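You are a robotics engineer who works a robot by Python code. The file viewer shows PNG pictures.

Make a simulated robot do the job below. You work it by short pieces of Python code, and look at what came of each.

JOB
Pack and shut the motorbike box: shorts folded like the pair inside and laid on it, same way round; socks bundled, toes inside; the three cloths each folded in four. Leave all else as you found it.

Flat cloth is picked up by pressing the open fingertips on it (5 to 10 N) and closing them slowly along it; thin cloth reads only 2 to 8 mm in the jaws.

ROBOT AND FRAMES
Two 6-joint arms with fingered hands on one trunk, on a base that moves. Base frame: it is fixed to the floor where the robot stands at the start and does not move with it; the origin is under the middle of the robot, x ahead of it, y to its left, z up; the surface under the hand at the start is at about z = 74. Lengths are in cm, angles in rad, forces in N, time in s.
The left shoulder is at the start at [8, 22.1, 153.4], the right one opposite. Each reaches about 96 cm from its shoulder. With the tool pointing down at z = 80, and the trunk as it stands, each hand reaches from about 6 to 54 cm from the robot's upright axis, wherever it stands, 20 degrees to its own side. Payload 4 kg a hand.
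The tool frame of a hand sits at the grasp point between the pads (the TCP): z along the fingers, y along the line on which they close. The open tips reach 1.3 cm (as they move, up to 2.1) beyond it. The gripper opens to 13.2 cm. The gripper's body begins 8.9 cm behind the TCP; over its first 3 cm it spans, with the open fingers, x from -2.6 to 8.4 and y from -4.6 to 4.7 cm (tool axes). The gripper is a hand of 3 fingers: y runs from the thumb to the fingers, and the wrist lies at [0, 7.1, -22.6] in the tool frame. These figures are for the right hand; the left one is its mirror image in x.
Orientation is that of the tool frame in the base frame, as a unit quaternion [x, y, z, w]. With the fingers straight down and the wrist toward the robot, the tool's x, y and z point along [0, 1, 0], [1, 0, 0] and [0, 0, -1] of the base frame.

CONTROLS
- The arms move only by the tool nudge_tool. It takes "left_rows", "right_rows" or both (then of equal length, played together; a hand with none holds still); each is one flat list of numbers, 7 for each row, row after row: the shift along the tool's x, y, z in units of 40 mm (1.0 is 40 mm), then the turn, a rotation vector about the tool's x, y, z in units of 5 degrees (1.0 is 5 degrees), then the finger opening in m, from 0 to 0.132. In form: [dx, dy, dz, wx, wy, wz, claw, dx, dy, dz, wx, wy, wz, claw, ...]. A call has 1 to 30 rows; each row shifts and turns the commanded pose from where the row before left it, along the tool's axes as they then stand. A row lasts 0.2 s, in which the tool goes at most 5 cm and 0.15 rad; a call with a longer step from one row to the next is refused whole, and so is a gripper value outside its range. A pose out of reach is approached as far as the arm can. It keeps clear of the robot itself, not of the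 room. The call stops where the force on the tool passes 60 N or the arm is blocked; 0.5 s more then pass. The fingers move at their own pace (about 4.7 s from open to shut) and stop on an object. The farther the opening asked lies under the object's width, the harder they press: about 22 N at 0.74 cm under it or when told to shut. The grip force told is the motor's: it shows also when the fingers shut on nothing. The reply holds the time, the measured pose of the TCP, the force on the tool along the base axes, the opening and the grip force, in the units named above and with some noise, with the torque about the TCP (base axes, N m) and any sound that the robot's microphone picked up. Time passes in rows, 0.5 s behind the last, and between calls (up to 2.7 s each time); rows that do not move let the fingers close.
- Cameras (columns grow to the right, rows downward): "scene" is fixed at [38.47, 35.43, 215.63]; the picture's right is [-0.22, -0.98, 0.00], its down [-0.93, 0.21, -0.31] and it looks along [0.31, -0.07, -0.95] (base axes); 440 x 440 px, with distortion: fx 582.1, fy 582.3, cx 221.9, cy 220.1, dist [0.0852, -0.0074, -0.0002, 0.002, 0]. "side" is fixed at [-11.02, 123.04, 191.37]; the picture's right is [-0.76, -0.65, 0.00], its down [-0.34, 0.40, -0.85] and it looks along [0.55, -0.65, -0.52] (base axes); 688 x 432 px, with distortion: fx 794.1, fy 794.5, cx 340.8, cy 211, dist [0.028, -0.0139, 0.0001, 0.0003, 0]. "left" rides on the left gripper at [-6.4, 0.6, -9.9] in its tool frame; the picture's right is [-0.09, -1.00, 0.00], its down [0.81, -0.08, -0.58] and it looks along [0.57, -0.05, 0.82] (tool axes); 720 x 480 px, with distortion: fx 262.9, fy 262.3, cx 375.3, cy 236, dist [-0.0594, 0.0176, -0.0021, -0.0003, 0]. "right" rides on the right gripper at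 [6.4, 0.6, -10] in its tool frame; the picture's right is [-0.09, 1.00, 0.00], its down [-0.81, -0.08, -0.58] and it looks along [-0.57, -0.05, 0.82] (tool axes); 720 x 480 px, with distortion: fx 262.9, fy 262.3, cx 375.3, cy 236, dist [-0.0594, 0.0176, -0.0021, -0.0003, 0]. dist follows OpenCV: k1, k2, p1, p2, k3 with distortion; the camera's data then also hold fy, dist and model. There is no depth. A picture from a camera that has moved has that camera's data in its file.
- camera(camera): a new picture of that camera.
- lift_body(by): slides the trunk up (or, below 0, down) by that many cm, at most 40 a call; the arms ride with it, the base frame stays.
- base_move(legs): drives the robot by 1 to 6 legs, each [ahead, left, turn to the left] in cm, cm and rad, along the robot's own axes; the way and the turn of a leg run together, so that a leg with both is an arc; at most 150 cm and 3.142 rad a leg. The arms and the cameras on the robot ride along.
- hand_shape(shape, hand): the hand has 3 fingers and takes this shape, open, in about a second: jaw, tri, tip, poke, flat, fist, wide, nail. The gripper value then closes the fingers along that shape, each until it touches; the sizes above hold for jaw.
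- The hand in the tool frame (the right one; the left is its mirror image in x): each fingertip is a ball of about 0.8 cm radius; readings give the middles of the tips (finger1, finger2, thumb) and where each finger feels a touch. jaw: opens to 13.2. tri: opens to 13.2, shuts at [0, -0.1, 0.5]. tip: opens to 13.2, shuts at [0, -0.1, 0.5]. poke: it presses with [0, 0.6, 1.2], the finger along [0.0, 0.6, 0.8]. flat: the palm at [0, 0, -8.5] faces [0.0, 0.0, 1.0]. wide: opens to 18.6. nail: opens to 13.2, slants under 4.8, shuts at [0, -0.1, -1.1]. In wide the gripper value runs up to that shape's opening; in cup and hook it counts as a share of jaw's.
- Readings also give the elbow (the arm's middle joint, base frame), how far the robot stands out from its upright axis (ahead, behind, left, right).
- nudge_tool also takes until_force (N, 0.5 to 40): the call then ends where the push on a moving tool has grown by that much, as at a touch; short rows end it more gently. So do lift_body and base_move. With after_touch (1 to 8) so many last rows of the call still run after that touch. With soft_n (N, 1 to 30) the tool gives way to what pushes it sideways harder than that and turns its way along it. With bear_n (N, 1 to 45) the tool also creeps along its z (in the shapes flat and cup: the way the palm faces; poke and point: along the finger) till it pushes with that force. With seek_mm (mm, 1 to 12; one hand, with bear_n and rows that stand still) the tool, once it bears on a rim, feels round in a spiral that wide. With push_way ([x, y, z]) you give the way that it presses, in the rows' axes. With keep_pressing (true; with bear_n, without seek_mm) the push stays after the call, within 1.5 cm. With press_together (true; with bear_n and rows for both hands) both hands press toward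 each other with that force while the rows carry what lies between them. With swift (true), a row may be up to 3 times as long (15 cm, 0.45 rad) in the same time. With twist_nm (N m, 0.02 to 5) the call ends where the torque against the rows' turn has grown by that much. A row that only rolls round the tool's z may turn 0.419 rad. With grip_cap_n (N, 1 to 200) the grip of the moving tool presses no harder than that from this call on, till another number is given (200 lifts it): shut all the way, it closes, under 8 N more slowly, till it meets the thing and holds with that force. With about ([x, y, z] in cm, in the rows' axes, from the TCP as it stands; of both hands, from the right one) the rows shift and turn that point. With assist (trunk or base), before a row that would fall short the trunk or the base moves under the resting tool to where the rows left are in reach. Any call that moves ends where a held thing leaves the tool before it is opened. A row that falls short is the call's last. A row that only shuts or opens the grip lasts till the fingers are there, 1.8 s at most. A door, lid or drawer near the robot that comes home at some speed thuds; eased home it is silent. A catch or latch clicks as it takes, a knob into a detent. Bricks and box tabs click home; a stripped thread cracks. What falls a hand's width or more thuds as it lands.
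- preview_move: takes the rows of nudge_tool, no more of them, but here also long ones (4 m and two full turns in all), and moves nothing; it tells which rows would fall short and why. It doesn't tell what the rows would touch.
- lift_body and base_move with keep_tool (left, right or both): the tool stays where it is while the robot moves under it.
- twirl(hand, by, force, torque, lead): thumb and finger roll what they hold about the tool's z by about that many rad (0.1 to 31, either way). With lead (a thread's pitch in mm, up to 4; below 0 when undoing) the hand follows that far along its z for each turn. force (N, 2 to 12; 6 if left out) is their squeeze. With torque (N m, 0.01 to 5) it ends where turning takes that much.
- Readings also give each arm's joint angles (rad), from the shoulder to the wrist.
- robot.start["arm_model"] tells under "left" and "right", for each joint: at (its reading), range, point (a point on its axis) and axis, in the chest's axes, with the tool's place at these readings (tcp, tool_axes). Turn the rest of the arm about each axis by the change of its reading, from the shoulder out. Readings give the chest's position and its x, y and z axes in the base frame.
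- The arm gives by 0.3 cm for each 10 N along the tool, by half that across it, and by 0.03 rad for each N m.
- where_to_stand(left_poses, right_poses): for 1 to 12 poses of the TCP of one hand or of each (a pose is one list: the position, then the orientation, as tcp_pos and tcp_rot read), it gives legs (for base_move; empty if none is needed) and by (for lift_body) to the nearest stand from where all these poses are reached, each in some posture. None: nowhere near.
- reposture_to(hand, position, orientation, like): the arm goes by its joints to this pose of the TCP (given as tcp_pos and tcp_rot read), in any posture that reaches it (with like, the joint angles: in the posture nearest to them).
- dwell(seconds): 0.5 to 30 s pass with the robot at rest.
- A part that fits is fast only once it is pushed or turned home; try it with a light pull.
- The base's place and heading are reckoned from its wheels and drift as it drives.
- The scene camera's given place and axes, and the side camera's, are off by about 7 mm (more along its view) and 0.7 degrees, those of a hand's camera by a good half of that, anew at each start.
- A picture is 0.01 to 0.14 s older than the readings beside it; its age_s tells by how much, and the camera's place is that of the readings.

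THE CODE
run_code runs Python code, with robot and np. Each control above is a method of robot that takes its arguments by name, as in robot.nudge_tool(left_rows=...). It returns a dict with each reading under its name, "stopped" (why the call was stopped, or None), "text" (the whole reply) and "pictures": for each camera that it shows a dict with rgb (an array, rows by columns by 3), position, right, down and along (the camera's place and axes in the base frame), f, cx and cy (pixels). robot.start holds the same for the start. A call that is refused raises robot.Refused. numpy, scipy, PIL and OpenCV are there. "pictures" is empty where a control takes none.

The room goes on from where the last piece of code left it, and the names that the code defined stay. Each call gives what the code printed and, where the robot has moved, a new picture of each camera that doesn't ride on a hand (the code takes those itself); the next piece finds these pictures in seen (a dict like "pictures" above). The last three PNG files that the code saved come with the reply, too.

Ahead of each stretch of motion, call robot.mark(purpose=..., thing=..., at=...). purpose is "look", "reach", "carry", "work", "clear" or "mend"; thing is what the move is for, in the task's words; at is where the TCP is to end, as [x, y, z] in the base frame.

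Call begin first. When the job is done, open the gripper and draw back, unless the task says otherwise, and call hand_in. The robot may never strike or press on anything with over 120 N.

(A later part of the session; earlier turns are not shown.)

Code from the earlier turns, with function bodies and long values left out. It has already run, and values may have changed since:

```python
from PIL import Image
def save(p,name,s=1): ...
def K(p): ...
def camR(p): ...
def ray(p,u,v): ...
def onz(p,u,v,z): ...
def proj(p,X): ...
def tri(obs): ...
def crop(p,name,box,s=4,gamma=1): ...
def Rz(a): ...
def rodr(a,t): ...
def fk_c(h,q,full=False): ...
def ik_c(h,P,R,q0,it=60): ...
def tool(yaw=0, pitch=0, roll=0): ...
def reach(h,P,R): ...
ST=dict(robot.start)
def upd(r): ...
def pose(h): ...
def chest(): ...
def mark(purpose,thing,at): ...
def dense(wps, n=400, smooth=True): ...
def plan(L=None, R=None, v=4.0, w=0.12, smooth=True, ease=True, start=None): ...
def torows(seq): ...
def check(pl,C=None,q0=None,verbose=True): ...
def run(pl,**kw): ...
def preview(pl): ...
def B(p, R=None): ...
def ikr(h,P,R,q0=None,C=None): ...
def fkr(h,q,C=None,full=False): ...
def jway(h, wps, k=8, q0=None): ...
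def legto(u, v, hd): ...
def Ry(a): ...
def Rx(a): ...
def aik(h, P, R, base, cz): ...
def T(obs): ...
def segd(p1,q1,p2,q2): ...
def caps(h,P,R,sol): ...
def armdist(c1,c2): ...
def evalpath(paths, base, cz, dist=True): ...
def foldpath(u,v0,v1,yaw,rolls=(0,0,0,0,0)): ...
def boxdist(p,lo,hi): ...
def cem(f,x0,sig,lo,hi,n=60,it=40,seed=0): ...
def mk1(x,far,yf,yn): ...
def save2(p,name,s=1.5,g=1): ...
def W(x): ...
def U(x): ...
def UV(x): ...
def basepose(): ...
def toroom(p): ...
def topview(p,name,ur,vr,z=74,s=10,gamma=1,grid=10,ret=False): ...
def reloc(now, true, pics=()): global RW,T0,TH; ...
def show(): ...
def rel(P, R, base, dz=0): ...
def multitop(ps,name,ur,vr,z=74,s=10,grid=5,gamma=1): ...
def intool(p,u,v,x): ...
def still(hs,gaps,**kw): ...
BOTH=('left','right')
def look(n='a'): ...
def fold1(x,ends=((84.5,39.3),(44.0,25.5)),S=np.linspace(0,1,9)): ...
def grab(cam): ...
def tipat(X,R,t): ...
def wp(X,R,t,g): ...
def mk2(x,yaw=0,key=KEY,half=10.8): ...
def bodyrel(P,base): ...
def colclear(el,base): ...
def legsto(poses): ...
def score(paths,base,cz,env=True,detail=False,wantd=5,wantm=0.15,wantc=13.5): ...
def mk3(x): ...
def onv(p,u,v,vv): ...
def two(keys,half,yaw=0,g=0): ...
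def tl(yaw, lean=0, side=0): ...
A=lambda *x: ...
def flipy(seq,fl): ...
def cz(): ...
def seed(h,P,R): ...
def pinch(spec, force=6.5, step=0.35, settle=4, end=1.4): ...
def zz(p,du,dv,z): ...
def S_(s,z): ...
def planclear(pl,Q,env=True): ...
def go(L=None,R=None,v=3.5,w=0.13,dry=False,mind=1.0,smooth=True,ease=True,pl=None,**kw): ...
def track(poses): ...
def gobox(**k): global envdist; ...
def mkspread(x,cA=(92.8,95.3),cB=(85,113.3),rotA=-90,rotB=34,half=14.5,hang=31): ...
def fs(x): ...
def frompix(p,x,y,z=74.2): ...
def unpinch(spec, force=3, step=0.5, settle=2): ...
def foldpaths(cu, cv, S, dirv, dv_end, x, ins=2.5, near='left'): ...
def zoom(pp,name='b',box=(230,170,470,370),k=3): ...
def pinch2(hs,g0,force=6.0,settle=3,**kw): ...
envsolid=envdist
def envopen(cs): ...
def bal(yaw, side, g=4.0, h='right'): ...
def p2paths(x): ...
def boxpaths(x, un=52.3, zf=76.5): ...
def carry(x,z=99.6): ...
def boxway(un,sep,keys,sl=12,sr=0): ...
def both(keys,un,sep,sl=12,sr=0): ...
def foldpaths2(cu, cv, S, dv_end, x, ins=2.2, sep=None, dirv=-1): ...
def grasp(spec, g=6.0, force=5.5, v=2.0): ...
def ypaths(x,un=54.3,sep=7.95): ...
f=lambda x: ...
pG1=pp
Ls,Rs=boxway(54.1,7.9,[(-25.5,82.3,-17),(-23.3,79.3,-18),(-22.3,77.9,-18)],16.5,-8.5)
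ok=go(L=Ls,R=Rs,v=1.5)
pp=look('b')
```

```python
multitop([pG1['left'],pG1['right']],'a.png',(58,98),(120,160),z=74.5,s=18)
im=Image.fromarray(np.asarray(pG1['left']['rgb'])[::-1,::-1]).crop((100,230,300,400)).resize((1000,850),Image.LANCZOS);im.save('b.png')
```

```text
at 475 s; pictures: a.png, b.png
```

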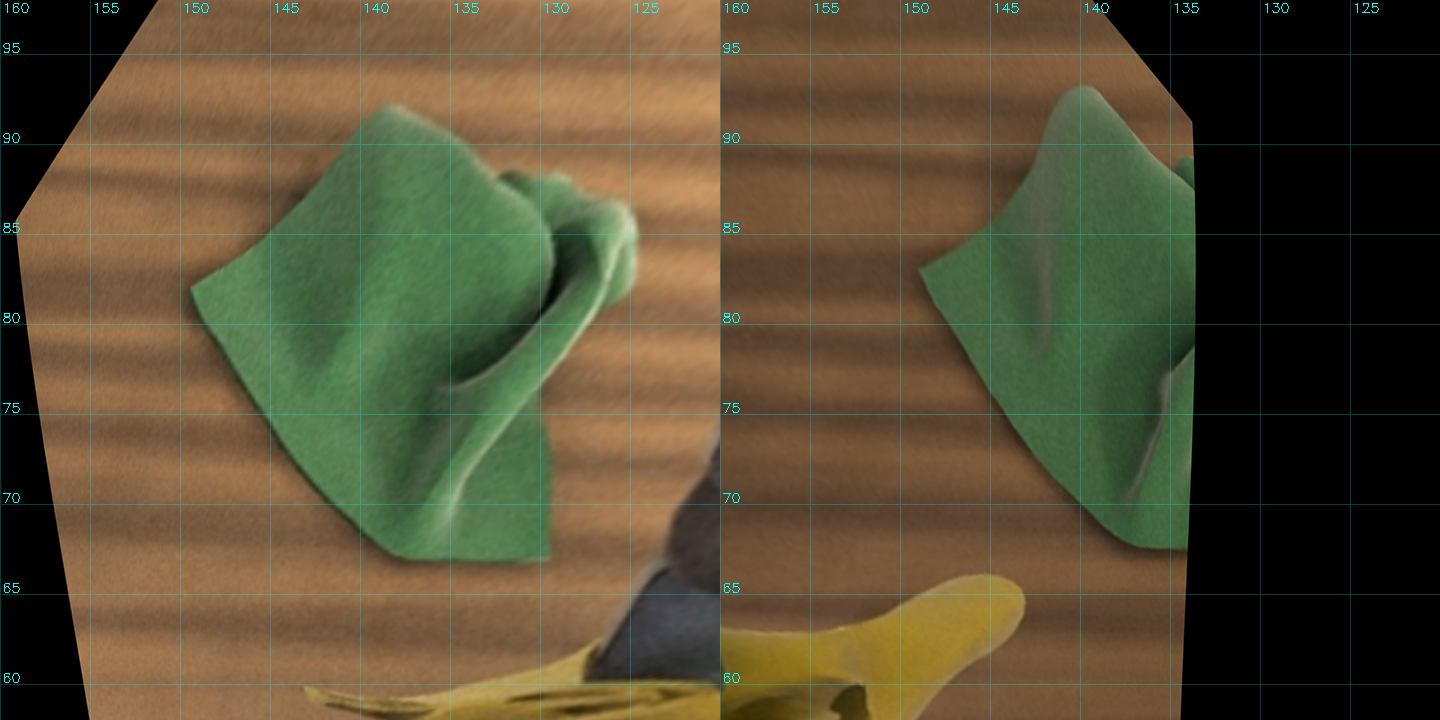

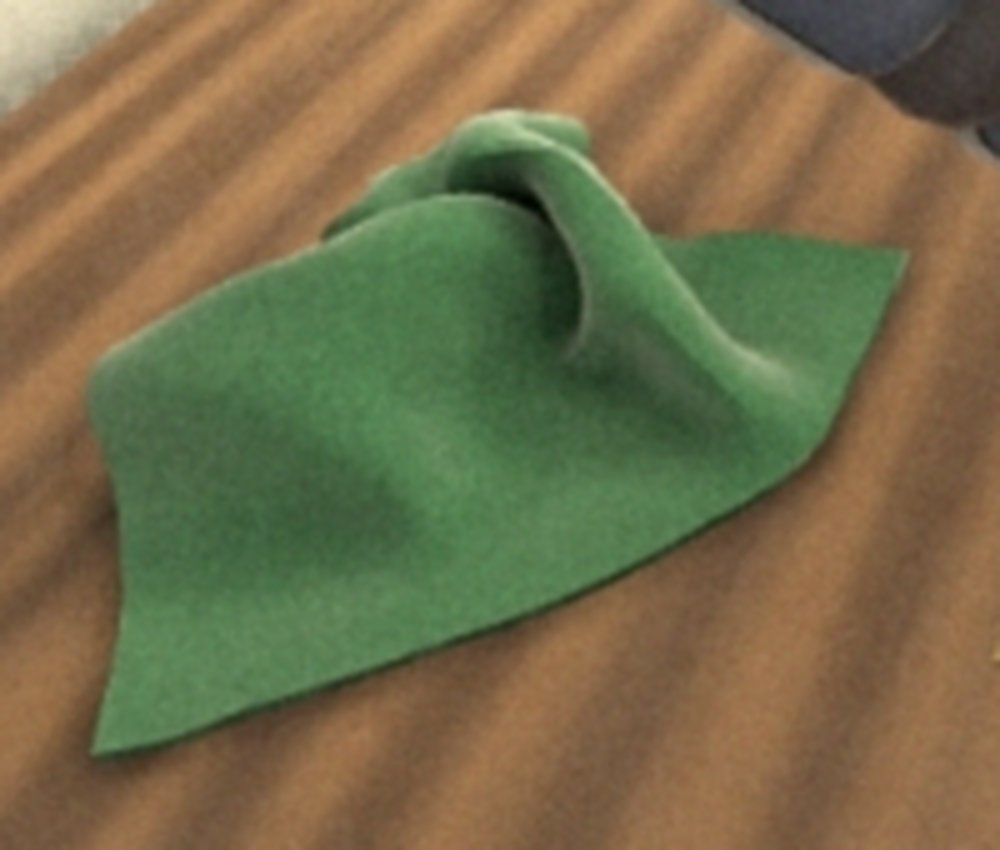

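```python
envdist=envsolid
def ev(a): return np.array([np.cos(np.radians(a)),np.sin(np.radians(a)),0])
def gpaths(x,S=27.4):
    # x: cu,cv,phi, lean high, dv, rollhigh, sideL, sideR, pitch far
    c=A(x[0],x[1],0);d=ev(x[2]);e=ev(x[2]-90);Z=lambda z:A(0,0,z)
    P1={'left':[(A(82.1,144.6,75.9),tl(150,1.5,0))],'right':[(A(71.2,131.7,75.9),tl(178,1.5,0))]}
    for s,z,ln in[(-S/2-3,103,x[3]),(S/2-4,76.5,0),(S/2-4,84,0)]:
        P1['left'].append((c+d*s+e*10.8+Z(z),tl(x[2],ln,0)));P1['right'].append((c+d*s-e*10.8+Z(z),tl(x[2],ln,0)))
    P2={'left':[],'right':[]};half=S/2-2.3
    for s,z,ln in[(0,75.8,1.5),(x[4]+S/2+2,74.1+S/2+2.5,x[5]),(x[4],76.6,20),(x[4]-2,83,12)]:
        P2['left'].append((c+d*half+e*s+Z(z),tl(x[2]-90,ln,0)));P2['right'].append((c-d*half+e*s+Z(z),tl(x[2]-90,ln,-x[8]*(z>80))))
    m=c+e*(x[4]+S/4-2.5)
    for z in(76,81):
        P2['left'].append((m+e*4.6+Z(z),tl(x[2],3,x[6])));P2['right'].append((m-e*4.6+Z(z),tl(x[2],3,-x[7])))
    return P1,P2
def fg(x,detail=False):
    P1,P2=gpaths(x[5:]);kw=dict(env=False,wantm=0.18,wantc=13.5,wantd=2.3,detail=detail)
    a=score(P1,x[:3],x[3],**kw);b=score(P2,x[:3],x[4],**kw)
    if detail: return a,b
    return a+b+0.01*abs(x[3]-x[4])+0.003*np.abs(x[8:]).sum()+0.001*(x[11]**2+x[12]**2)+0.5*max(0,56-x[5])
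res=[]
for sd,x0 in enumerate(([25,128,20,146,150,64,132,155,-10,-6,15,10,10,5],[25,118,35,146,150,62,130,170,-10,-6,15,10,10,5])):
    c,x=cem(fg,x0,[2,5,8,4,4,4,6,8,6,4,4,3,3,4],[5,90,-30,130,130,50,100,120,-30,-16,-10,0,0,-10],[26,132,80,158,158,80,150,200,20,6,22,20,20,20],n=70,it=32,seed=sd)
    a,b=fg(x,True);res.append(x);print(round(c,2),x.round(1).tolist(),np.round([a[1],a[2],a[5],b[1],b[2],b[5]],2))
    for d in(a,b):
        for h in BOTH: print('  ',h,np.round(d[4][h],2)[:,[0,1,3,4,5,6]].tolist())
```

```text
0.36 [25.4, 126.6, 16.5, 149.8, 154.2, 62.7, 132.9, 150.4, -14.2, -1.2, 20.9, 10.4, 6.7, 0.3] [ 0.19  5.63 15.95  0.19  2.32 19.2 ]
   left [[-0.33, 0.53, 0.51, 0.62, -0.51, 2.2], [-0.5, 0.25, 1.69, 0.28, -1.05, 2.82], [-0.27, -0.23, 1.53, 0.51, -0.74, 2.32], [-0.27, -0.29, 1.8, 0.42, -0.93, 2.45]]
   right [[-0.46, -0.01, 1.29, -0.61, -0.88, -2.05], [-0.27, -0.28, 2.28, -0.8, -1.46, -2.21], [-1.13, -0.3, 1.58, -0.64, -1.57, -1.11], [-1.13, -0.36, 1.85, -0.66, -1.74, -1.24]]
   left [[-0.49, -0.1, 1.24, 0.64, -1.42, 1.07], [-0.3, -0.15, 1.76, 0.3, -1.77, 1.1], [-0.79, -0.16, 1.35, 0.37, -1.23, 1.42], [-0.74, -0.22, 1.61, 0.49, -1.44, 1.43], [-0.39, 0.12, 1.0, 0.65, -0.66, 2.37], [-0.39, 0.04, 1.25, 0.53, -0.81, 2.52]]
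   right [[-0.31, 0.39, 0.59, -0.28, -1.6, -0.37], [-0.37, 0.34, 1.16, -0.13, -1.81, -0.4], [-0.2, 0.07, 1.11, -0.18, -1.48, -0.52], [-0.23, 0.02, 1.37, -0.25, -1.81, -0.54], [-0.69, -0.11, 1.26, -0.72, -1.11, -1.29], [-0.69, -0.17, 1.48, -0.68, -1.23, -1.4]]
0.36 [25.6, 126.3, 26.0, 145.6, 152.4, 69.1, 135.8, 150.0, -1.2, 0.6, 21.8, 8.2, 9.1, 6.5] [ 0.24  5.25 19.18  0.18  2.35 20.43]
   left [[-0.49, 0.59, 0.55, 0.54, -0.6, 2.29], [-0.6, 0.68, 1.2, 0.26, -1.21, 2.76], [-0.35, 0.0, 1.42, 0.5, -0.9, 2.3], [-0.35, -0.03, 1.67, 0.44, -1.09, 2.42]]
   right [[-0.32, -0.15, 1.57, -0.56, -1.0, -2.13], [0.07, -0.04, 2.26, -0.55, -1.71, -2.46], [-0.84, -0.3, 1.71, -0.67, -1.6, -1.28], [-0.84, -0.33, 1.96, -0.69, -1.77, -1.42]]
   left [[-0.52, 0.15, 1.01, 0.59, -1.51, 0.97], [-0.36, 0.14, 1.49, 0.27, -1.81, 0.99], [-0.69, 0.05, 1.19, 0.34, -1.36, 1.2], [-0.66, -0.0, 1.45, 0.46, -1.61, 1.23], [-0.45, 0.5, 0.48, 0.78, -0.6, 2.09], [-0.45, 0.34, 0.91, 0.58, -0.81, 2.36]]
   right [[-0.12, 0.49, 0.49, -0.29, -1.6, -0.39], [-0.23, 0.45, 1.05, -0.2, -1.77, -0.32], [-0.04, 0.18, 1.03, -0.18, -1.51, -0.52], [-0.11, 0.1, 1.32, -0.31, -1.82, -0.45], [-0.45, -0.05, 1.25, -0.72, -1.08, -1.34], [-0.45, -0.1, 1.47, -0.67, -1.2, -1.46]]
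at 475 s; pictures: none, as the robot has not moved
```

```python
envdist=envopen
TL=B(A(39,4,99),tl(128,-8,4));TR=B(A(35,-17,99),tl(145,-6,0))
print(TL[0],TR[0])
Ls=[(A(62.3,-18,92),tl(90,-9,11),5),(*TL,5.5)];Rs=[(A(52,-23.5,92),tl(96,-8,-6),5),(*TR,5.5)]
mark('clear','box',TL[0])
ok=go(L=Ls,R=Rs);show()
envdist=envsolid
if ok:
  for ps in([(14,30,-38),(24,126,20)],[(12,50,-25),(24,126,20)],[(16,40,-38),(16,90,0),(24,126,20)]):
    lg,ed=track(ps);print(np.round(lg,2),ed)
```

```text
[ 63.06 -15.2   99.  ] [ 46.96 -29.26  99.  ]
7 rows {'left': (array([-0.33, -0.28,  0.  ,  1.98,  0.55, -1.04,  2.47]), 0.15), 'right': (array([-0.49, -0.43,  0.  ,  2.1 , -0.73, -1.31, -1.97]), 0.16)}
(box, column, lowest) {'left': (4.3, 16.2, 85.0), 'right': (6.1, 16.6, 85.0)} arm-arm start 2.1 min after 2.3
t 476.9 stopped None base [ 29.89   5.7  -38.06] chest z 157.11
  left [ 63.06 -15.14  99.03] y [-0.    0.99 -0.14] z [-0.07 -0.14 -0.99] gap 5.42 grip 0.1 F [-0.14  0.77 -0.1 ] q [-0.34 -0.28  0.    1.97  0.55 -1.03  2.47] tips [[-1.22, 3.57, 0.48], [1.19, 3.48, 0.51], [0.01, -3.56, 0.46]]
  right [ 46.99 -29.24  99.02] y [-0.29  0.95 -0.1 ] z [ 0.03 -0.1  -0.99] gap 5.4 grip 0.1 F [0.13 0.15 0.1 ] q [-0.49 -0.43  0.    2.09 -0.72 -1.3  -1.98] tips [[1.3, 3.51, 0.52], [-1.18, 3.44, 0.62], [0.0, -3.62, 0.43]]
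  > stops so far: 1
left [(61, -12, 8.2), (59, -9, 10.2), (57, -6, 10.5), (55, -3, 10.5), (53, 0, 10.5), (51, 3, 10.5), (49, 6, 10.5), (47, 9, 10.5), (56, 24, 13.2), (63, 40, 25.4), (68, 57, 39.8), (71, 75, 56.4), (71, 92, 73.7), (69, 110, 91.2), (65, 127, 99.0), (59, 143, 99.0)]
right [(45, -26, 10.5), (43, -23, 10.5), (41, -20, 10.5), (39, -17, 10.5), (37, -14, 10.8), (35, -11, 11.4), (33, -8, 12.1), (31, -5, 13.1), (42, 8, 10.5), (51, 23, 12.3), (58, 38, 23.3), (63, 54, 38.0), (66, 71, 52.2), (67, 88, 62.4), (66, 105, 73.1), (63, 122, 84.5)]
base u max 31.9
[[-27.49   9.35   0.  ]
 [ -5.37 100.62   1.01]] 8.187341543312968
left [(62, -8, 7.4), (61, -2, 8.7), (59, 5, 10.3), (58, 11, 10.5), (56, 18, 10.8), (54, 24, 13.3), (51, 31, 17.5), (49, 37, 22.6), (55, 50, 33.6), (59, 62, 45.8), (63, 76, 58.6), (65, 89, 71.7), (65, 103, 85.0), (65, 116, 98.6), (63, 130, 99.0), (59, 143, 99.0)]
right [(46, -23, 10.5), (45, -17, 10.5), (44, -11, 10.5), (43, -4, 10.5), (42, 2, 10.5), (40, 8, 10.5), (38, 14, 10.6), (37, 20, 11.6), (44, 31, 17.5), (51, 43, 27.4), (56, 55, 38.9), (60, 68, 51.2), (62, 82, 59.1), (64, 95, 66.8), (64, 109, 75.4), (63, 122, 84.5)]
base u max 28.2
[[-38.5   28.47   0.23]
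 [  8.9   78.45   0.79]] 7.363098027161129
left [(61, -11, 7.9), (60, -7, 9.7), (58, -2, 10.5), (56, 2, 10.5), (54, 6, 10.5), (53, 11, 10.5), (51, 15, 10.5), (49, 19, 11.1), (53, 28, 15.5), (55, 37, 22.7), (57, 47, 30.9), (58, 56, 39.8), (59, 66, 48.9), (58, 75, 58.2), (57, 85, 67.4), (55, 94, 76.6), (56, 100, 82.5), (58, 106, 88.5), (59, 112, 94.6), (59, 118, 99.0), (60, 125, 99.0), (60, 131, 99.0), (60, 137, 99.0), (59, 143, 99.0)]
right [(45, -25, 10.5), (44, -21, 10.5), (42, -16, 10.5), (40, -12, 10.5), (38, -8, 10.6), (37, -4, 10.9), (35, 1, 11.4), (33, 5, 12.1), (38, 13, 10.7), (42, 21, 11.5), (45, 29, 16.1), (48, 38, 22.8), (50, 46, 30.5), (51, 55, 38.7), (51, 64, 47.2), (51, 73, 55.3), (53, 79, 60.1), (56, 85, 62.6), (57, 91, 65.5), (59, 97, 68.7), (60, 103, 72.3), (61, 109, 76.1), (62, 116, 80.2), (63, 122, 84.5)]
base u max 28.2
[[-32.07  18.46   0.  ]
 [-16.58  48.15   0.66]
 [ 14.2   34.24   0.35]] 7.936733775875155
at 477 s; pictures: scene, side
```

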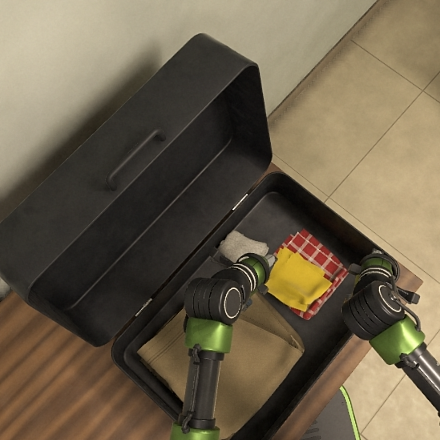

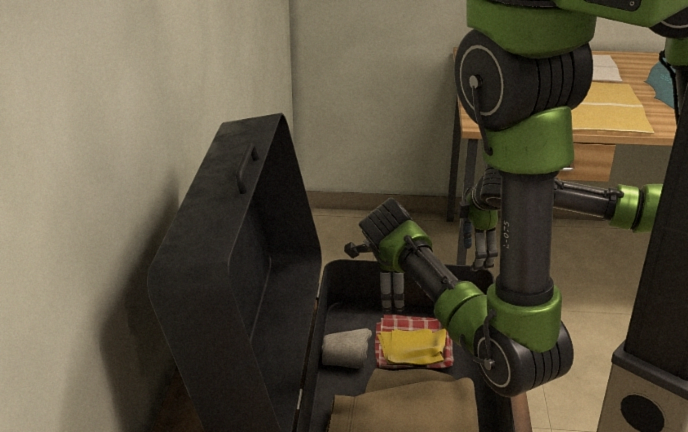

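```python
lg,ed=track([(11,50,-25),(24,126,20)])
mark('reach','green cloth',(59,143,99))
upd(robot.base_move(legs=lg));show()
pp=look('a');multitop([pp['left'],pp['right']],'b.png',(25,112),(105,180),z=74.2,s=9)
```

```text
left [(62, -8, 7.5), (60, -2, 9.0), (59, 5, 10.5), (57, 11, 10.5), (55, 18, 10.8), (53, 24, 13.3), (51, 31, 17.5), (48, 37, 22.6), (54, 49, 33.6), (59, 62, 45.7), (62, 76, 58.5), (64, 89, 71.7), (65, 103, 85.0), (64, 116, 98.5), (62, 130, 99.0), (59, 143, 99.0)]
right [(46, -23, 10.5), (45, -17, 10.5), (44, -11, 10.5), (43, -4, 10.5), (41, 2, 10.5), (39, 8, 10.5), (38, 14, 10.7), (36, 20, 11.9), (43, 31, 17.5), (50, 43, 27.4), (55, 55, 38.8), (59, 68, 51.1), (62, 81, 59.1), (64, 95, 66.8), (64, 109, 75.3), (63, 122, 84.5)]
base u max 28.1
t 483.9 stopped None base [ 24.75 123.75  22.73] chest z 157.11
  left [ 59.02 142.39  99.05] y [-0.86  0.48 -0.14] z [ 0.09 -0.13 -0.99] gap 5.42 grip 0.1 F [-0.47  0.52  0.7 ] q [-0.34 -0.28  0.    1.97  0.55 -1.03  2.47] tips [[-1.22, 3.57, 0.48], [1.19, 3.48, 0.51], [0.01, -3.56, 0.46]]
  right [ 63.46 121.43  98.99] y [-0.97  0.21 -0.1 ] z [ 0.1  -0.02 -0.99] gap 5.4 grip 0.0 F [0.08 0.72 0.9 ] q [-0.49 -0.43  0.    2.09 -0.73 -1.3  -1.98] tips [[1.3, 3.51, 0.52], [-1.18, 3.44, 0.62], [0.0, -3.62, 0.43]]
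  > stops so far: 1
  > cut short: leg 2
at 484 s; pictures: scene, side, a.png, b.png
```

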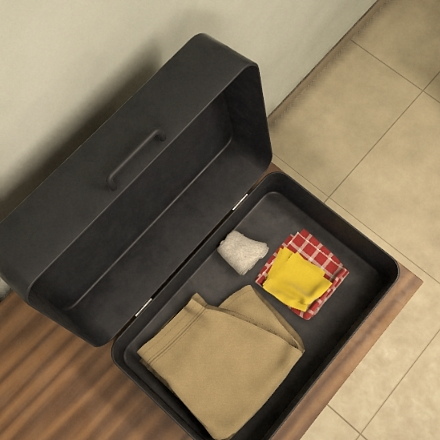

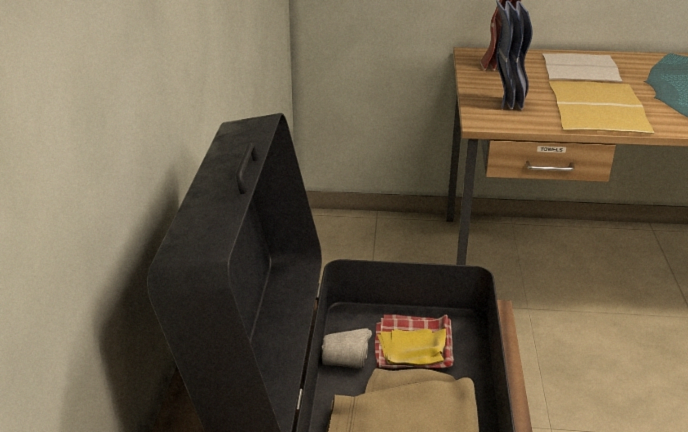

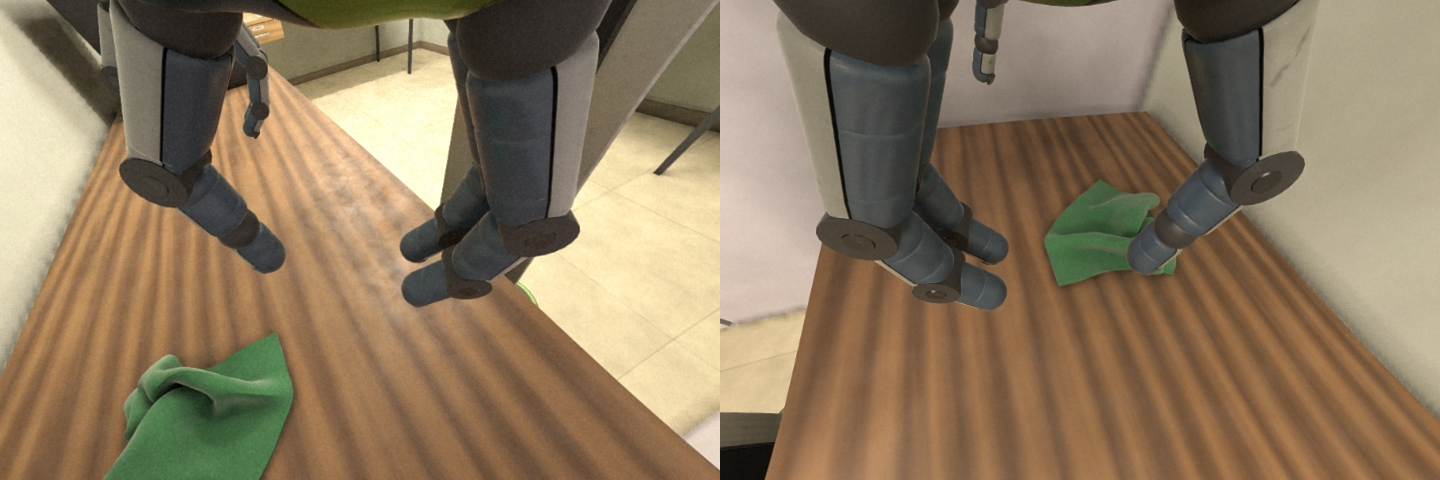

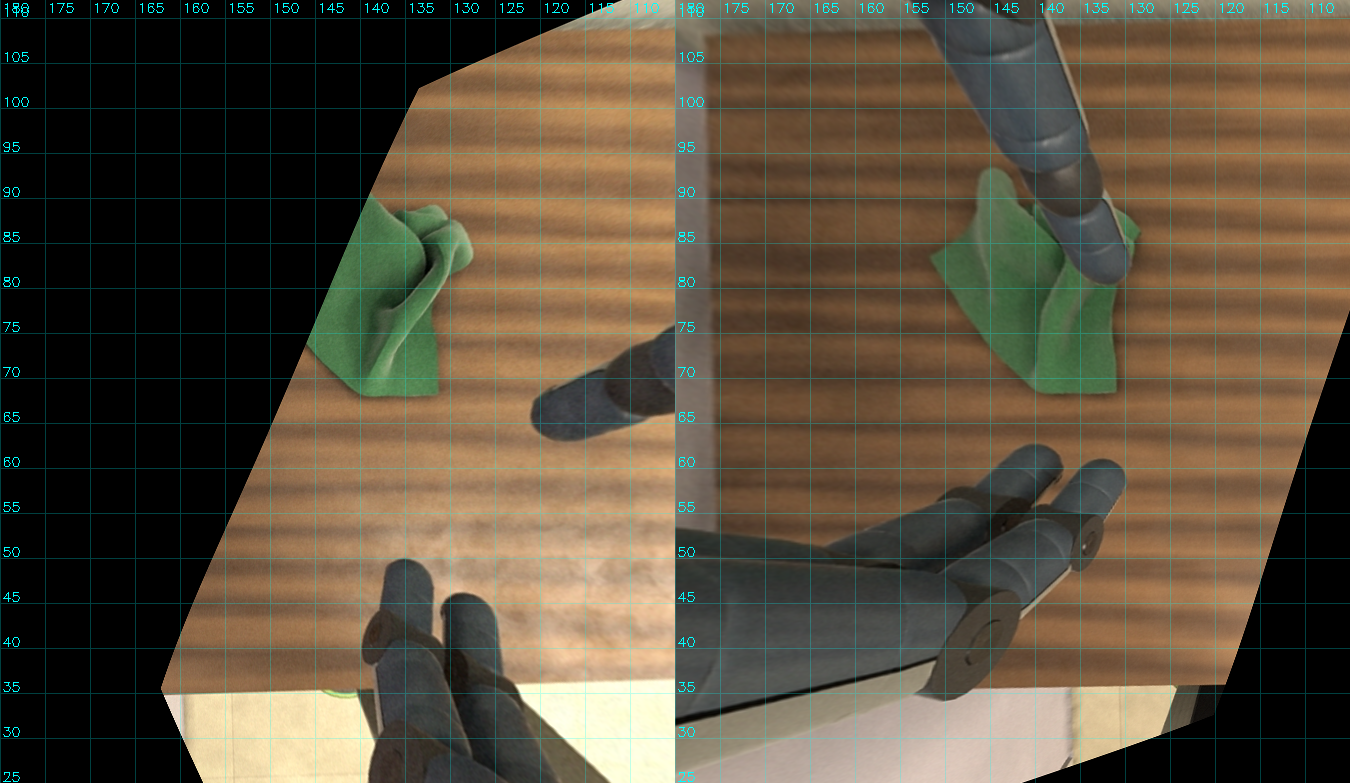

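```python
reloc([(36.6,105),(34.8,162),(68.2,131.1)],[(34.6,104.4),(34.6,161.4),(67,129.5)],[pp['left'],pp['right']]);show()
def fg2(y,detail=False): return fg(np.r_[basepose(),y],detail)
c,y=cem(fg2,[148,152,64,132,152,-8,-1,20,9,8,2],[3,3,3,4,6,6,4,3,3,3,4],[130,130,50,100,120,-30,-16,-10,0,0,-10],[158,158,80,150,200,20,6,22,20,20,20],n=60,it=22)
a,b=fg2(y,True);print(round(c,2),y.round(1).tolist(),np.round([a[1],a[2],a[5],b[1],b[2],b[5]],2))
for d in(a,b):
    for h in BOTH: print('  ',h,np.round(d[4][h],2)[:,[0,1,3,4,5,6]].tolist())
```

```text
reloc deg -1.8 shift at pts [-1.13 -0.93] res 0.02
t 483.9 stopped None base [ 23.34 123.51  20.93] chest z 157.11
  left [ 58.18 141.06  99.05] y [-0.85  0.51 -0.14] z [ 0.08 -0.13 -0.99] gap 5.42 grip 0.1 F [-0.46  0.54  0.7 ] q [-0.34 -0.28  0.    1.97  0.55 -1.03  2.47] tips [[-1.22, 3.57, 0.48], [1.19, 3.48, 0.51], [0.01, -3.56, 0.46]]
  right [ 61.97 119.97  98.99] y [-0.97  0.24 -0.1 ] z [ 0.1  -0.03 -0.99] gap 5.4 grip 0.0 F [0.1  0.71 0.9 ] q [-0.49 -0.43  0.    2.09 -0.73 -1.3  -1.98] tips [[1.3, 3.51, 0.52], [-1.18, 3.44, 0.62], [0.0, -3.62, 0.43]]
  > stops so far: 1
  > cut short: leg 2
0.39 [145.1, 152.6, 65.5, 129.4, 149.4, -11.1, 1.4, 20.9, 9.8, 7.3, 4.8] [ 0.19  4.85 19.14  0.19  2.32 20.38]
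   left [[-0.35, 0.59, 0.58, 0.56, -0.64, 2.24], [-0.57, 0.5, 1.48, 0.28, -1.13, 2.81], [-0.36, -0.09, 1.54, 0.44, -0.87, 2.42], [-0.36, -0.12, 1.78, 0.38, -1.08, 2.52]]
   right [[-0.41, -0.0, 1.43, -0.57, -1.01, -2.12], [-0.05, -0.14, 2.33, -0.68, -1.57, -2.42], [-0.9, -0.35, 1.76, -0.68, -1.6, -1.3], [-0.9, -0.39, 2.01, -0.69, -1.76, -1.43]]
   left [[-0.54, 0.07, 1.11, 0.63, -1.47, 1.05], [-0.33, 0.07, 1.58, 0.29, -1.82, 1.05], [-0.71, -0.0, 1.24, 0.35, -1.33, 1.28], [-0.67, -0.06, 1.5, 0.48, -1.56, 1.31], [-0.42, 0.37, 0.68, 0.71, -0.64, 2.23], [-0.42, 0.26, 1.02, 0.57, -0.82, 2.43]]
   right [[-0.16, 0.43, 0.58, -0.31, -1.62, -0.43], [-0.27, 0.45, 1.05, -0.19, -1.78, -0.37], [-0.08, 0.17, 1.03, -0.19, -1.5, -0.54], [-0.14, 0.1, 1.31, -0.31, -1.81, -0.5], [-0.5, -0.05, 1.25, -0.71, -1.08, -1.38], [-0.5, -0.1, 1.46, -0.67, -1.21, -1.5]]
at 484 s; pictures: none, as the robot has not moved
```

```python
mark('reach','green cloth: two corners',(82,144.6,76))
upd(robot.lift_body(by=-12))
ok=go(L=[(A(72,144.5,86.5),tl(150,-3,2),5.2),(A(81.5,145.2,83),tl(150,1.5,0),5.2)],R=[(A(67,126,86),tl(172,-2,0),5.2),(A(71,131.3,82.5),tl(178,1.5,0),5.2)]);show()
pp=look('a');multitop([pp['left'],pp['right']],'b.png',(60,98),(122,157),z=74.6,s=20)
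```

```text
9 rows {'left': (array([-0.33,  0.45,  0.  ,  1.02,  0.42, -0.92,  2.43]), 0.18), 'right': (array([-0.41, -0.03,  0.  ,  1.65, -0.51, -1.17, -2.24]), 0.09)}
(box, column, lowest) {'left': (99.0, 16.1, 83.0), 'right': (78.5, 16.1, 82.5)} arm-arm start 11.9 min after 4.9
t 488.4 stopped None base [ 23.34 123.52  20.93] chest z 145.15
  left [ 81.5  145.17  82.91] y [-0.86  0.5   0.03] z [-0.02  0.01 -1.  ] gap 5.23 grip 0.0 F [-0.63 -0.11  0.3 ] q [-0.34  0.44  0.    1.03  0.43 -0.92  2.43] tips [[-1.23, 3.51, 0.53], [1.13, 3.42, 0.58], [0.01, -3.47, 0.45]]
  right [ 70.97 131.26  82.46] y [-1.    0.04  0.03] z [-0.03  0.   -1.  ] gap 5.23 grip 0.0 F [-0.1  -0.71  0.3 ] q [-0.41 -0.04  0.    1.66 -0.52 -1.17 -2.23] tips [[1.17, 3.39, 0.49], [-1.12, 3.44, 0.58], [0.0, -3.62, 0.43]]
  > stops so far: 1
at 488 s; pictures: scene, side, a.png, b.png
```

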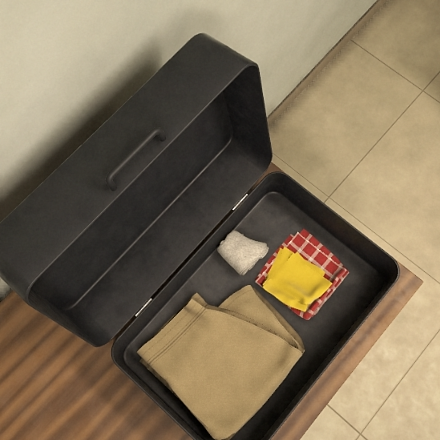

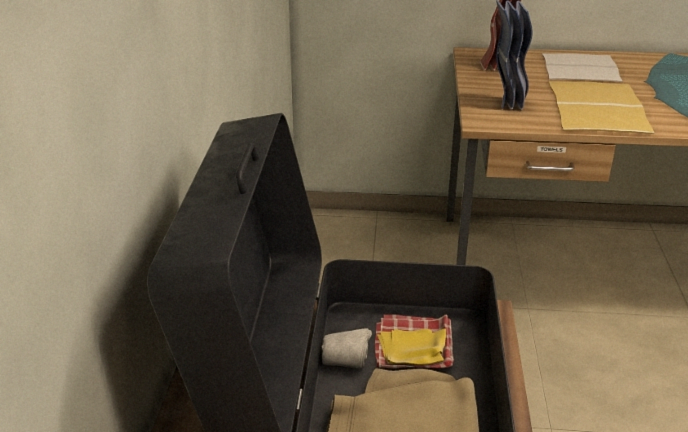

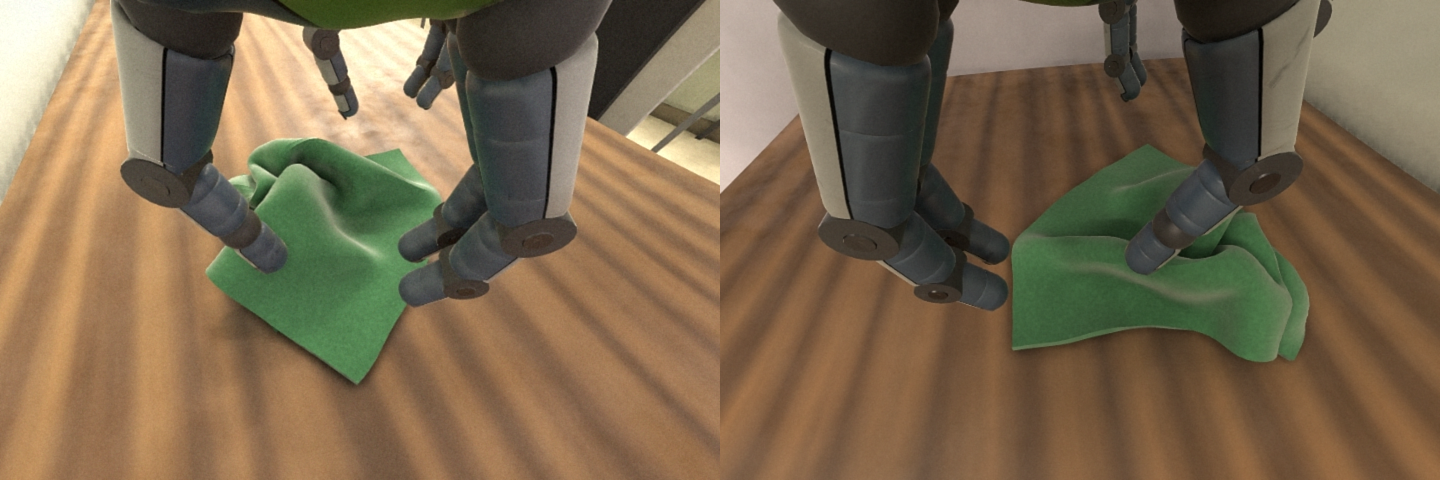

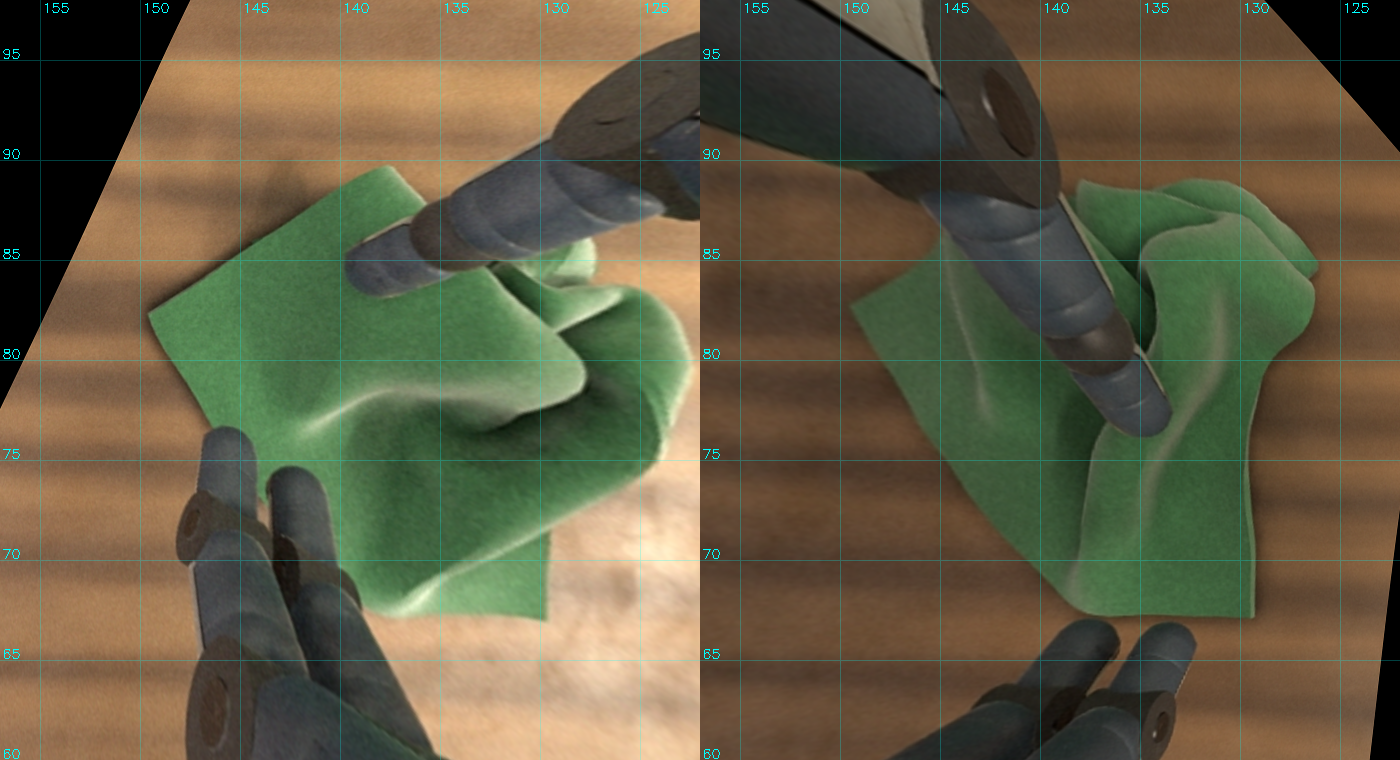

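```python
offs=np.mean([UV(ST[h+'_force'])[2] for h in BOTH])
ok=go(L=[(A(82.3,144.4,76.6),tl(146,1.5,0),5.2)],R=[(A(71.4,131.5,76.5),tl(176,1.5,0),5.2)],v=1.6);show()
r=still(BOTH,[5.2]*5,bear_n=6.0+offs);show()
pp=look('a')
```

```text
6 rows {'left': (array([-0.34,  0.59,  0.  ,  0.59,  0.6 , -0.69,  2.16]), 0.11), 'right': (array([-0.42,  0.  ,  0.  ,  1.44, -0.57, -1.04, -2.1 ]), 0.05)}
(box, column, lowest) {'left': (99.0, 36.5, 76.6), 'right': (88.0, 21.6, 76.5)} arm-arm start 5.0 min after 4.9
t 491.0 stopped None base [ 23.34 123.53  20.93] chest z 145.15
  left [ 82.32 144.39  76.55] y [-0.83  0.55  0.03] z [-0.02  0.02 -1.  ] gap 5.11 grip 0.0 F [0.12 0.43 1.7 ] q [-0.35  0.59  0.    0.58  0.59 -0.68  2.17] tips [[-1.23, 3.51, 0.53], [1.13, 3.42, 0.58], [0.04, -3.45, 0.44]]
  right [ 71.48 131.4   76.37] y [-1.    0.06  0.03] z [-0.03 -0.   -1.  ] gap 5.23 grip 0.0 F [-0.34 -0.23  0.5 ] q [-0.41  0.    0.    1.43 -0.57 -1.03 -2.1 ] tips [[1.17, 3.39, 0.49], [-1.12, 3.44, 0.58], [0.0, -3.62, 0.43]]
  > stops so far: 1
t 492.6 stopped None base [ 23.33 123.52  20.93] chest z 145.16
  left [ 82.33 144.41  76.24] y [-0.83  0.55  0.02] z [-0.02  0.02 -1.  ] gap 5.23 grip 0.0 F [-0.71 -0.04  5.2 ] q [-0.35  0.61  0.    0.54  0.61 -0.66  2.13] tips [[-1.23, 3.51, 0.53], [1.13, 3.42, 0.58], [-0.09, -3.55, 0.37]]
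  right [ 71.42 131.42  75.75] y [-1.    0.06  0.03] z [-0.03 -0.   -1.  ] gap 5.23 grip 0.0 F [-0.18 -1.71  6.2 ] q [-0.41  0.01  0.    1.41 -0.59 -1.01 -2.08] tips [[1.17, 3.39, 0.49], [-1.12, 3.44, 0.58], [-0.02, -3.51, 0.37]]
  > stops so far: 1
at 493 s; pictures: scene, side, a.png
```

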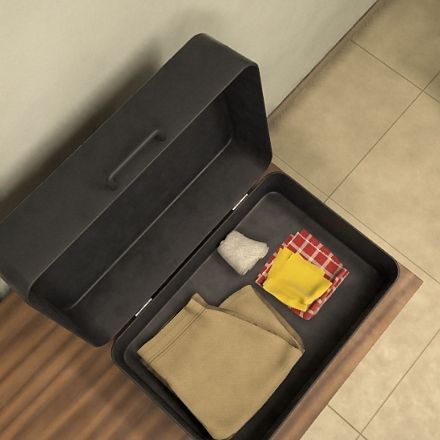

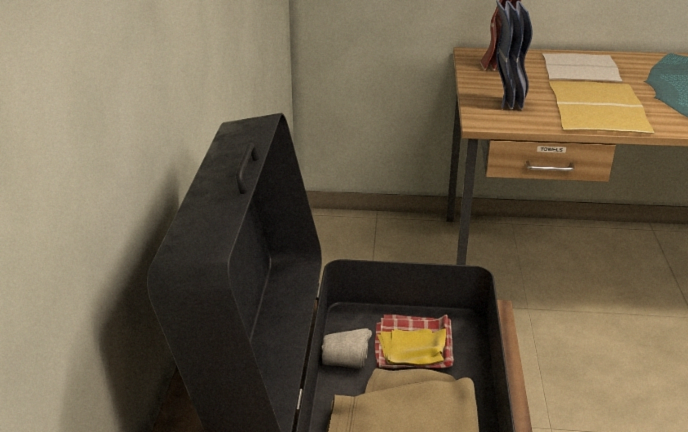

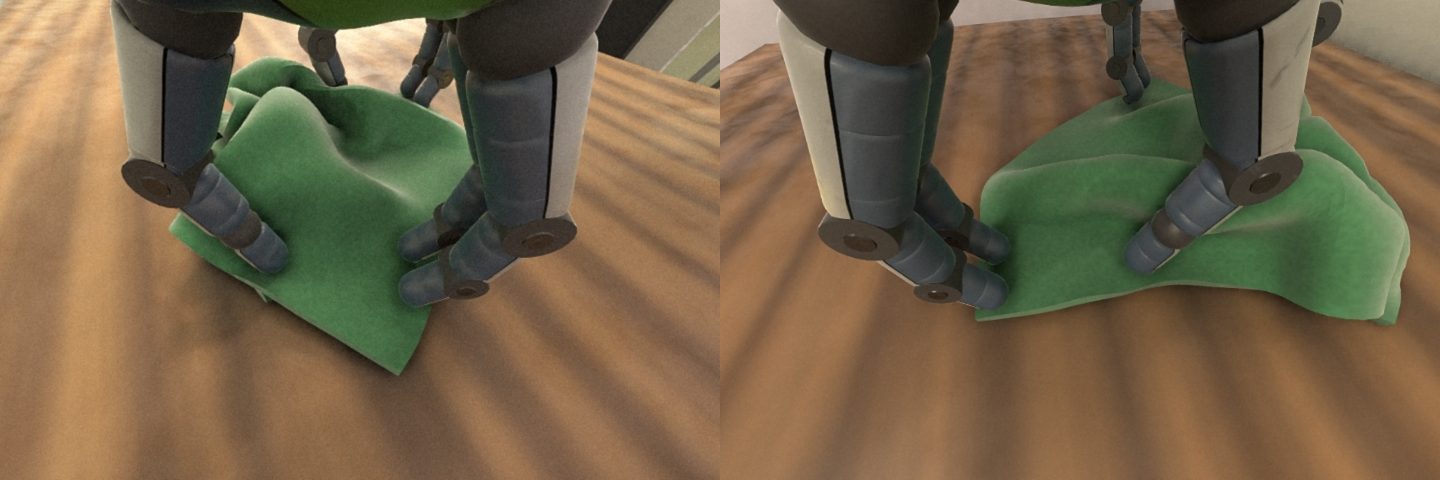

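```python
im=Image.fromarray(np.asarray(pp['left']['rgb'])[::-1,::-1]).crop((150,180,470,400)).resize((1280,880),Image.LANCZOS)
a=np.asarray(im).astype(float);Image.fromarray((255*(a/255)**0.7).astype(np.uint8)).save('b.png')
for n,(x,y,z) in dict(nose=(268,302,74.4),C2=(399,371,74.9),edge=(432,308,74.7),side=(262,287,75.3)).items(): print(n,frompix(pp['left'],x,y,z).round(1))
P,R=pose('left');print([ (P+R@np.array(t)).round(1) for t in ST['left_fingertips']])
```

```text
nose [ 86.2 144.2  74.4]
C2 [ 82.5 149.6  74.9]
edge [ 79.6 148.1  74.7]
side [ 86.2 143.8  75.3]
[array([ 80.1, 147.4,  75.8]), array([ 78.8, 145.4,  75.7]), array([ 85.3, 142.5,  75.8])]
at 493 s; pictures: b.png
```

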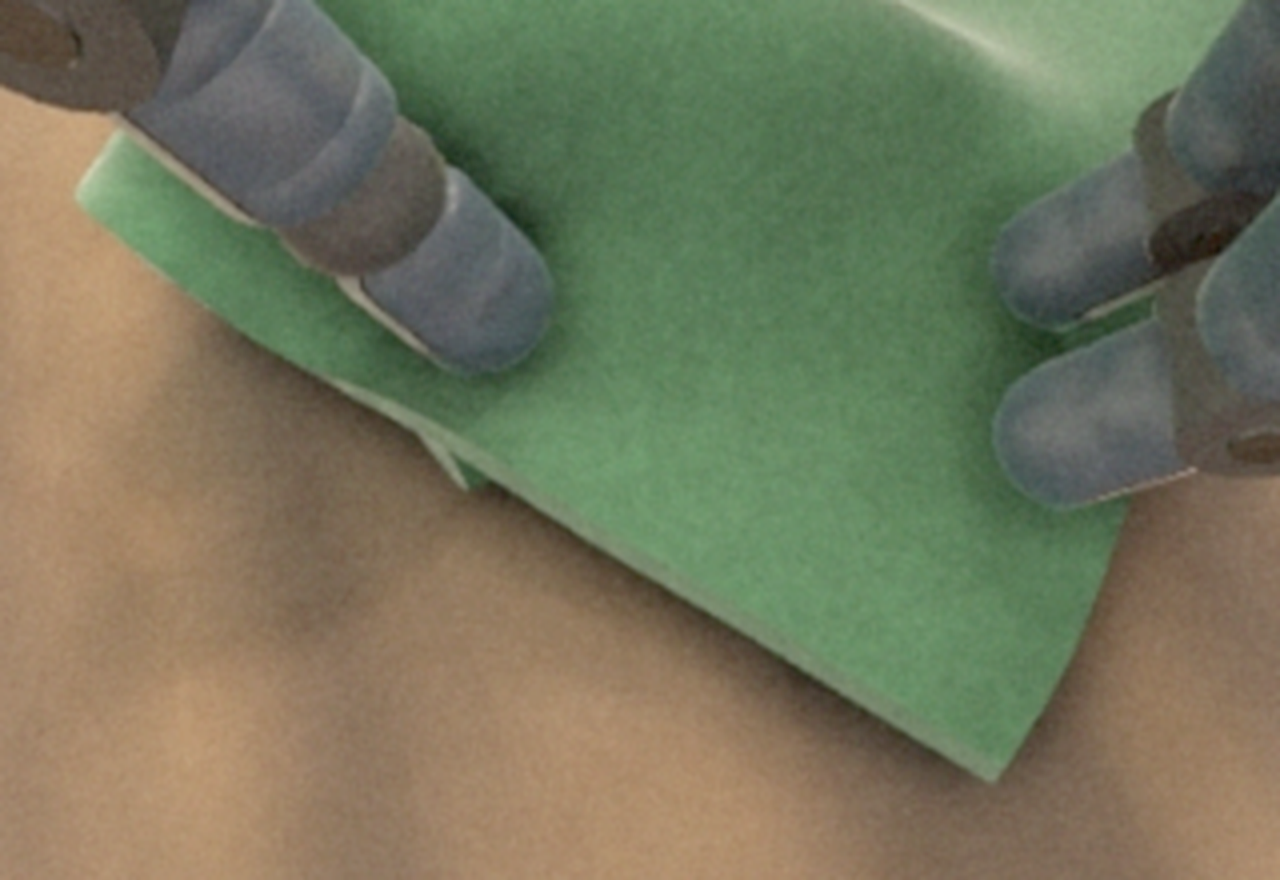

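```python
mark('reach','green cloth: far corner',(81.5,145.25,75.8))
ok=go(L=[(A(82.1,144.8,77.6),tl(152,1.5,0),4.8),(A(81.5,145.25,77.4),tl(168,1.5,0),4.4),(A(81.5,145.25,76.2),tl(170,1.5,0),4.4)],v=1.2);show()
r=still(BOTH,[4.4]*4,bear_n=6.3) if False else upd(robot.nudge_tool(left_rows=[0,0,0,0,0,0,.044]*4,bear_n=6.3));show()
pp=look('a')
```

```text
6 rows {'left': (array([-0.37,  0.51,  0.  ,  0.72,  0.19, -0.57,  2.85]), 0.19)}
(box, column, lowest) {'left': (99.0, 37.4, 76.2)} arm-arm start 5.4 min after 3.5
t 494.6 stopped None base [ 23.34 123.53  20.93] chest z 145.15
  left [ 81.38 145.27  76.11] y [-0.98  0.18  0.03] z [-0.03 -0.   -1.  ] gap 4.49 grip 0.0 F [1.05 0.13 0.8 ] q [-0.38  0.51  0.    0.71  0.2  -0.57  2.85] tips [[-1.17, 3.02, 0.49], [1.15, 2.97, 0.51], [-0.09, -3.11, 0.41]]
  right [ 71.44 131.42  75.76] y [-1.    0.07  0.02] z [-0.02 -0.   -1.  ] gap 5.16 grip 0.1 F [-0.11 -1.78  6.8 ] q [-0.41  0.01  0.    1.41 -0.59 -1.01 -2.08] tips [[1.17, 3.39, 0.49], [-1.24, 3.39, 0.58], [-0.02, -3.51, 0.37]]
  > stops so far: 1
t 496.0 stopped None base [ 23.34 123.53  20.93] chest z 145.16
  left [ 81.46 145.2   75.88] y [-0.98  0.18  0.03] z [-0.03 -0.   -1.  ] gap 4.3 grip 0.0 F [0.76 0.4  4.4 ] q [-0.38  0.52  0.    0.69  0.21 -0.55  2.84] tips [[-1.17, 3.02, 0.49], [1.15, 2.97, 0.51], [-0.02, -2.98, 0.34]]
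  right [ 71.42 131.42  75.78] y [-1.    0.07  0.02] z [-0.02 -0.   -1.  ] gap 5.23 grip 0.0 F [-0.19 -1.57  6.7 ] q [-0.41  0.01  0.    1.41 -0.59 -1.01 -2.08] tips [[1.17, 3.39, 0.49], [-1.15, 3.5, 0.36], [-0.02, -3.51, 0.37]]
  > stops so far: 1
at 496 s; pictures: scene, side, a.png
```

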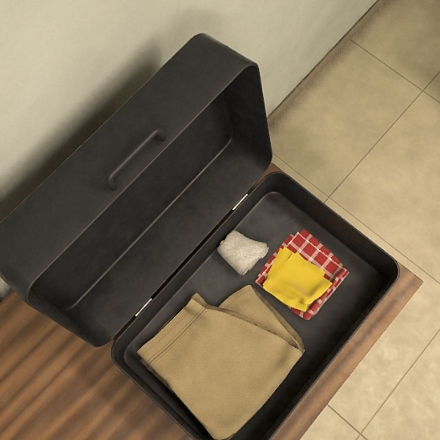

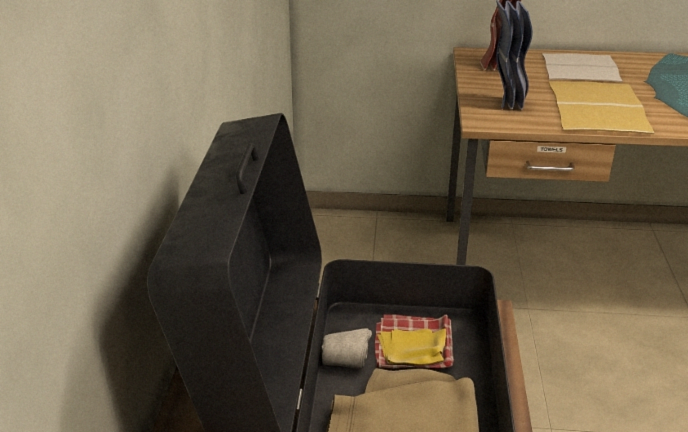

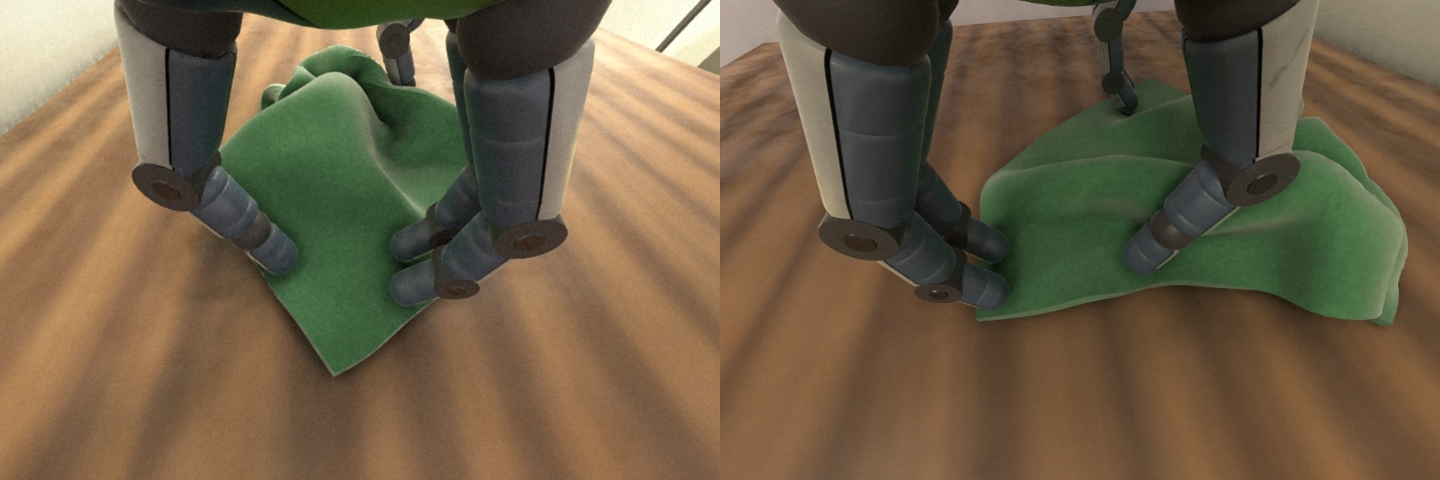

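```python
mark('work','green cloth: pinch two corners',(81.5,145.25,75.8))
r=upd(robot.nudge_tool(left_rows=[0,0,0,0,0,0,.044]*2+[0,0,0,0,0,0,0]*2,right_rows=[0,0,0,0,0,0,.052]*2+[0,0,0,0,0,0,0]*2,bear_n=6.5));show()
pp=look('a');zoom(pp)
```

```text
t 499.5 stopped None base [ 23.34 123.52  20.93] chest z 145.15
  left [ 81.54 145.2   75.76] y [-0.98  0.18  0.03] z [-0.03  0.   -1.  ] gap 0.0 grip 22.2 F [ 1.53 -0.69  5.9 ] q [-0.38  0.53  0.    0.67  0.2  -0.54  2.85] tips [[-1.18, 0.48, 0.5], [1.22, 0.41, 0.63], [-0.01, -1.02, 0.39]]
  right [ 71.44 131.46  75.78] y [-1.    0.06  0.03] z [-0.03  0.   -1.  ] gap 0.34 grip 22.3 F [ 0.25 -0.62  4.3 ] q [-0.41  0.01  0.    1.41 -0.58 -1.01 -2.09] tips [[1.16, 0.37, 0.68], [-1.18, 0.17, 0.36], [0.0, -1.57, 0.24]]
  > stops so far: 1
at 500 s; pictures: scene, side, a.png, b.png
```

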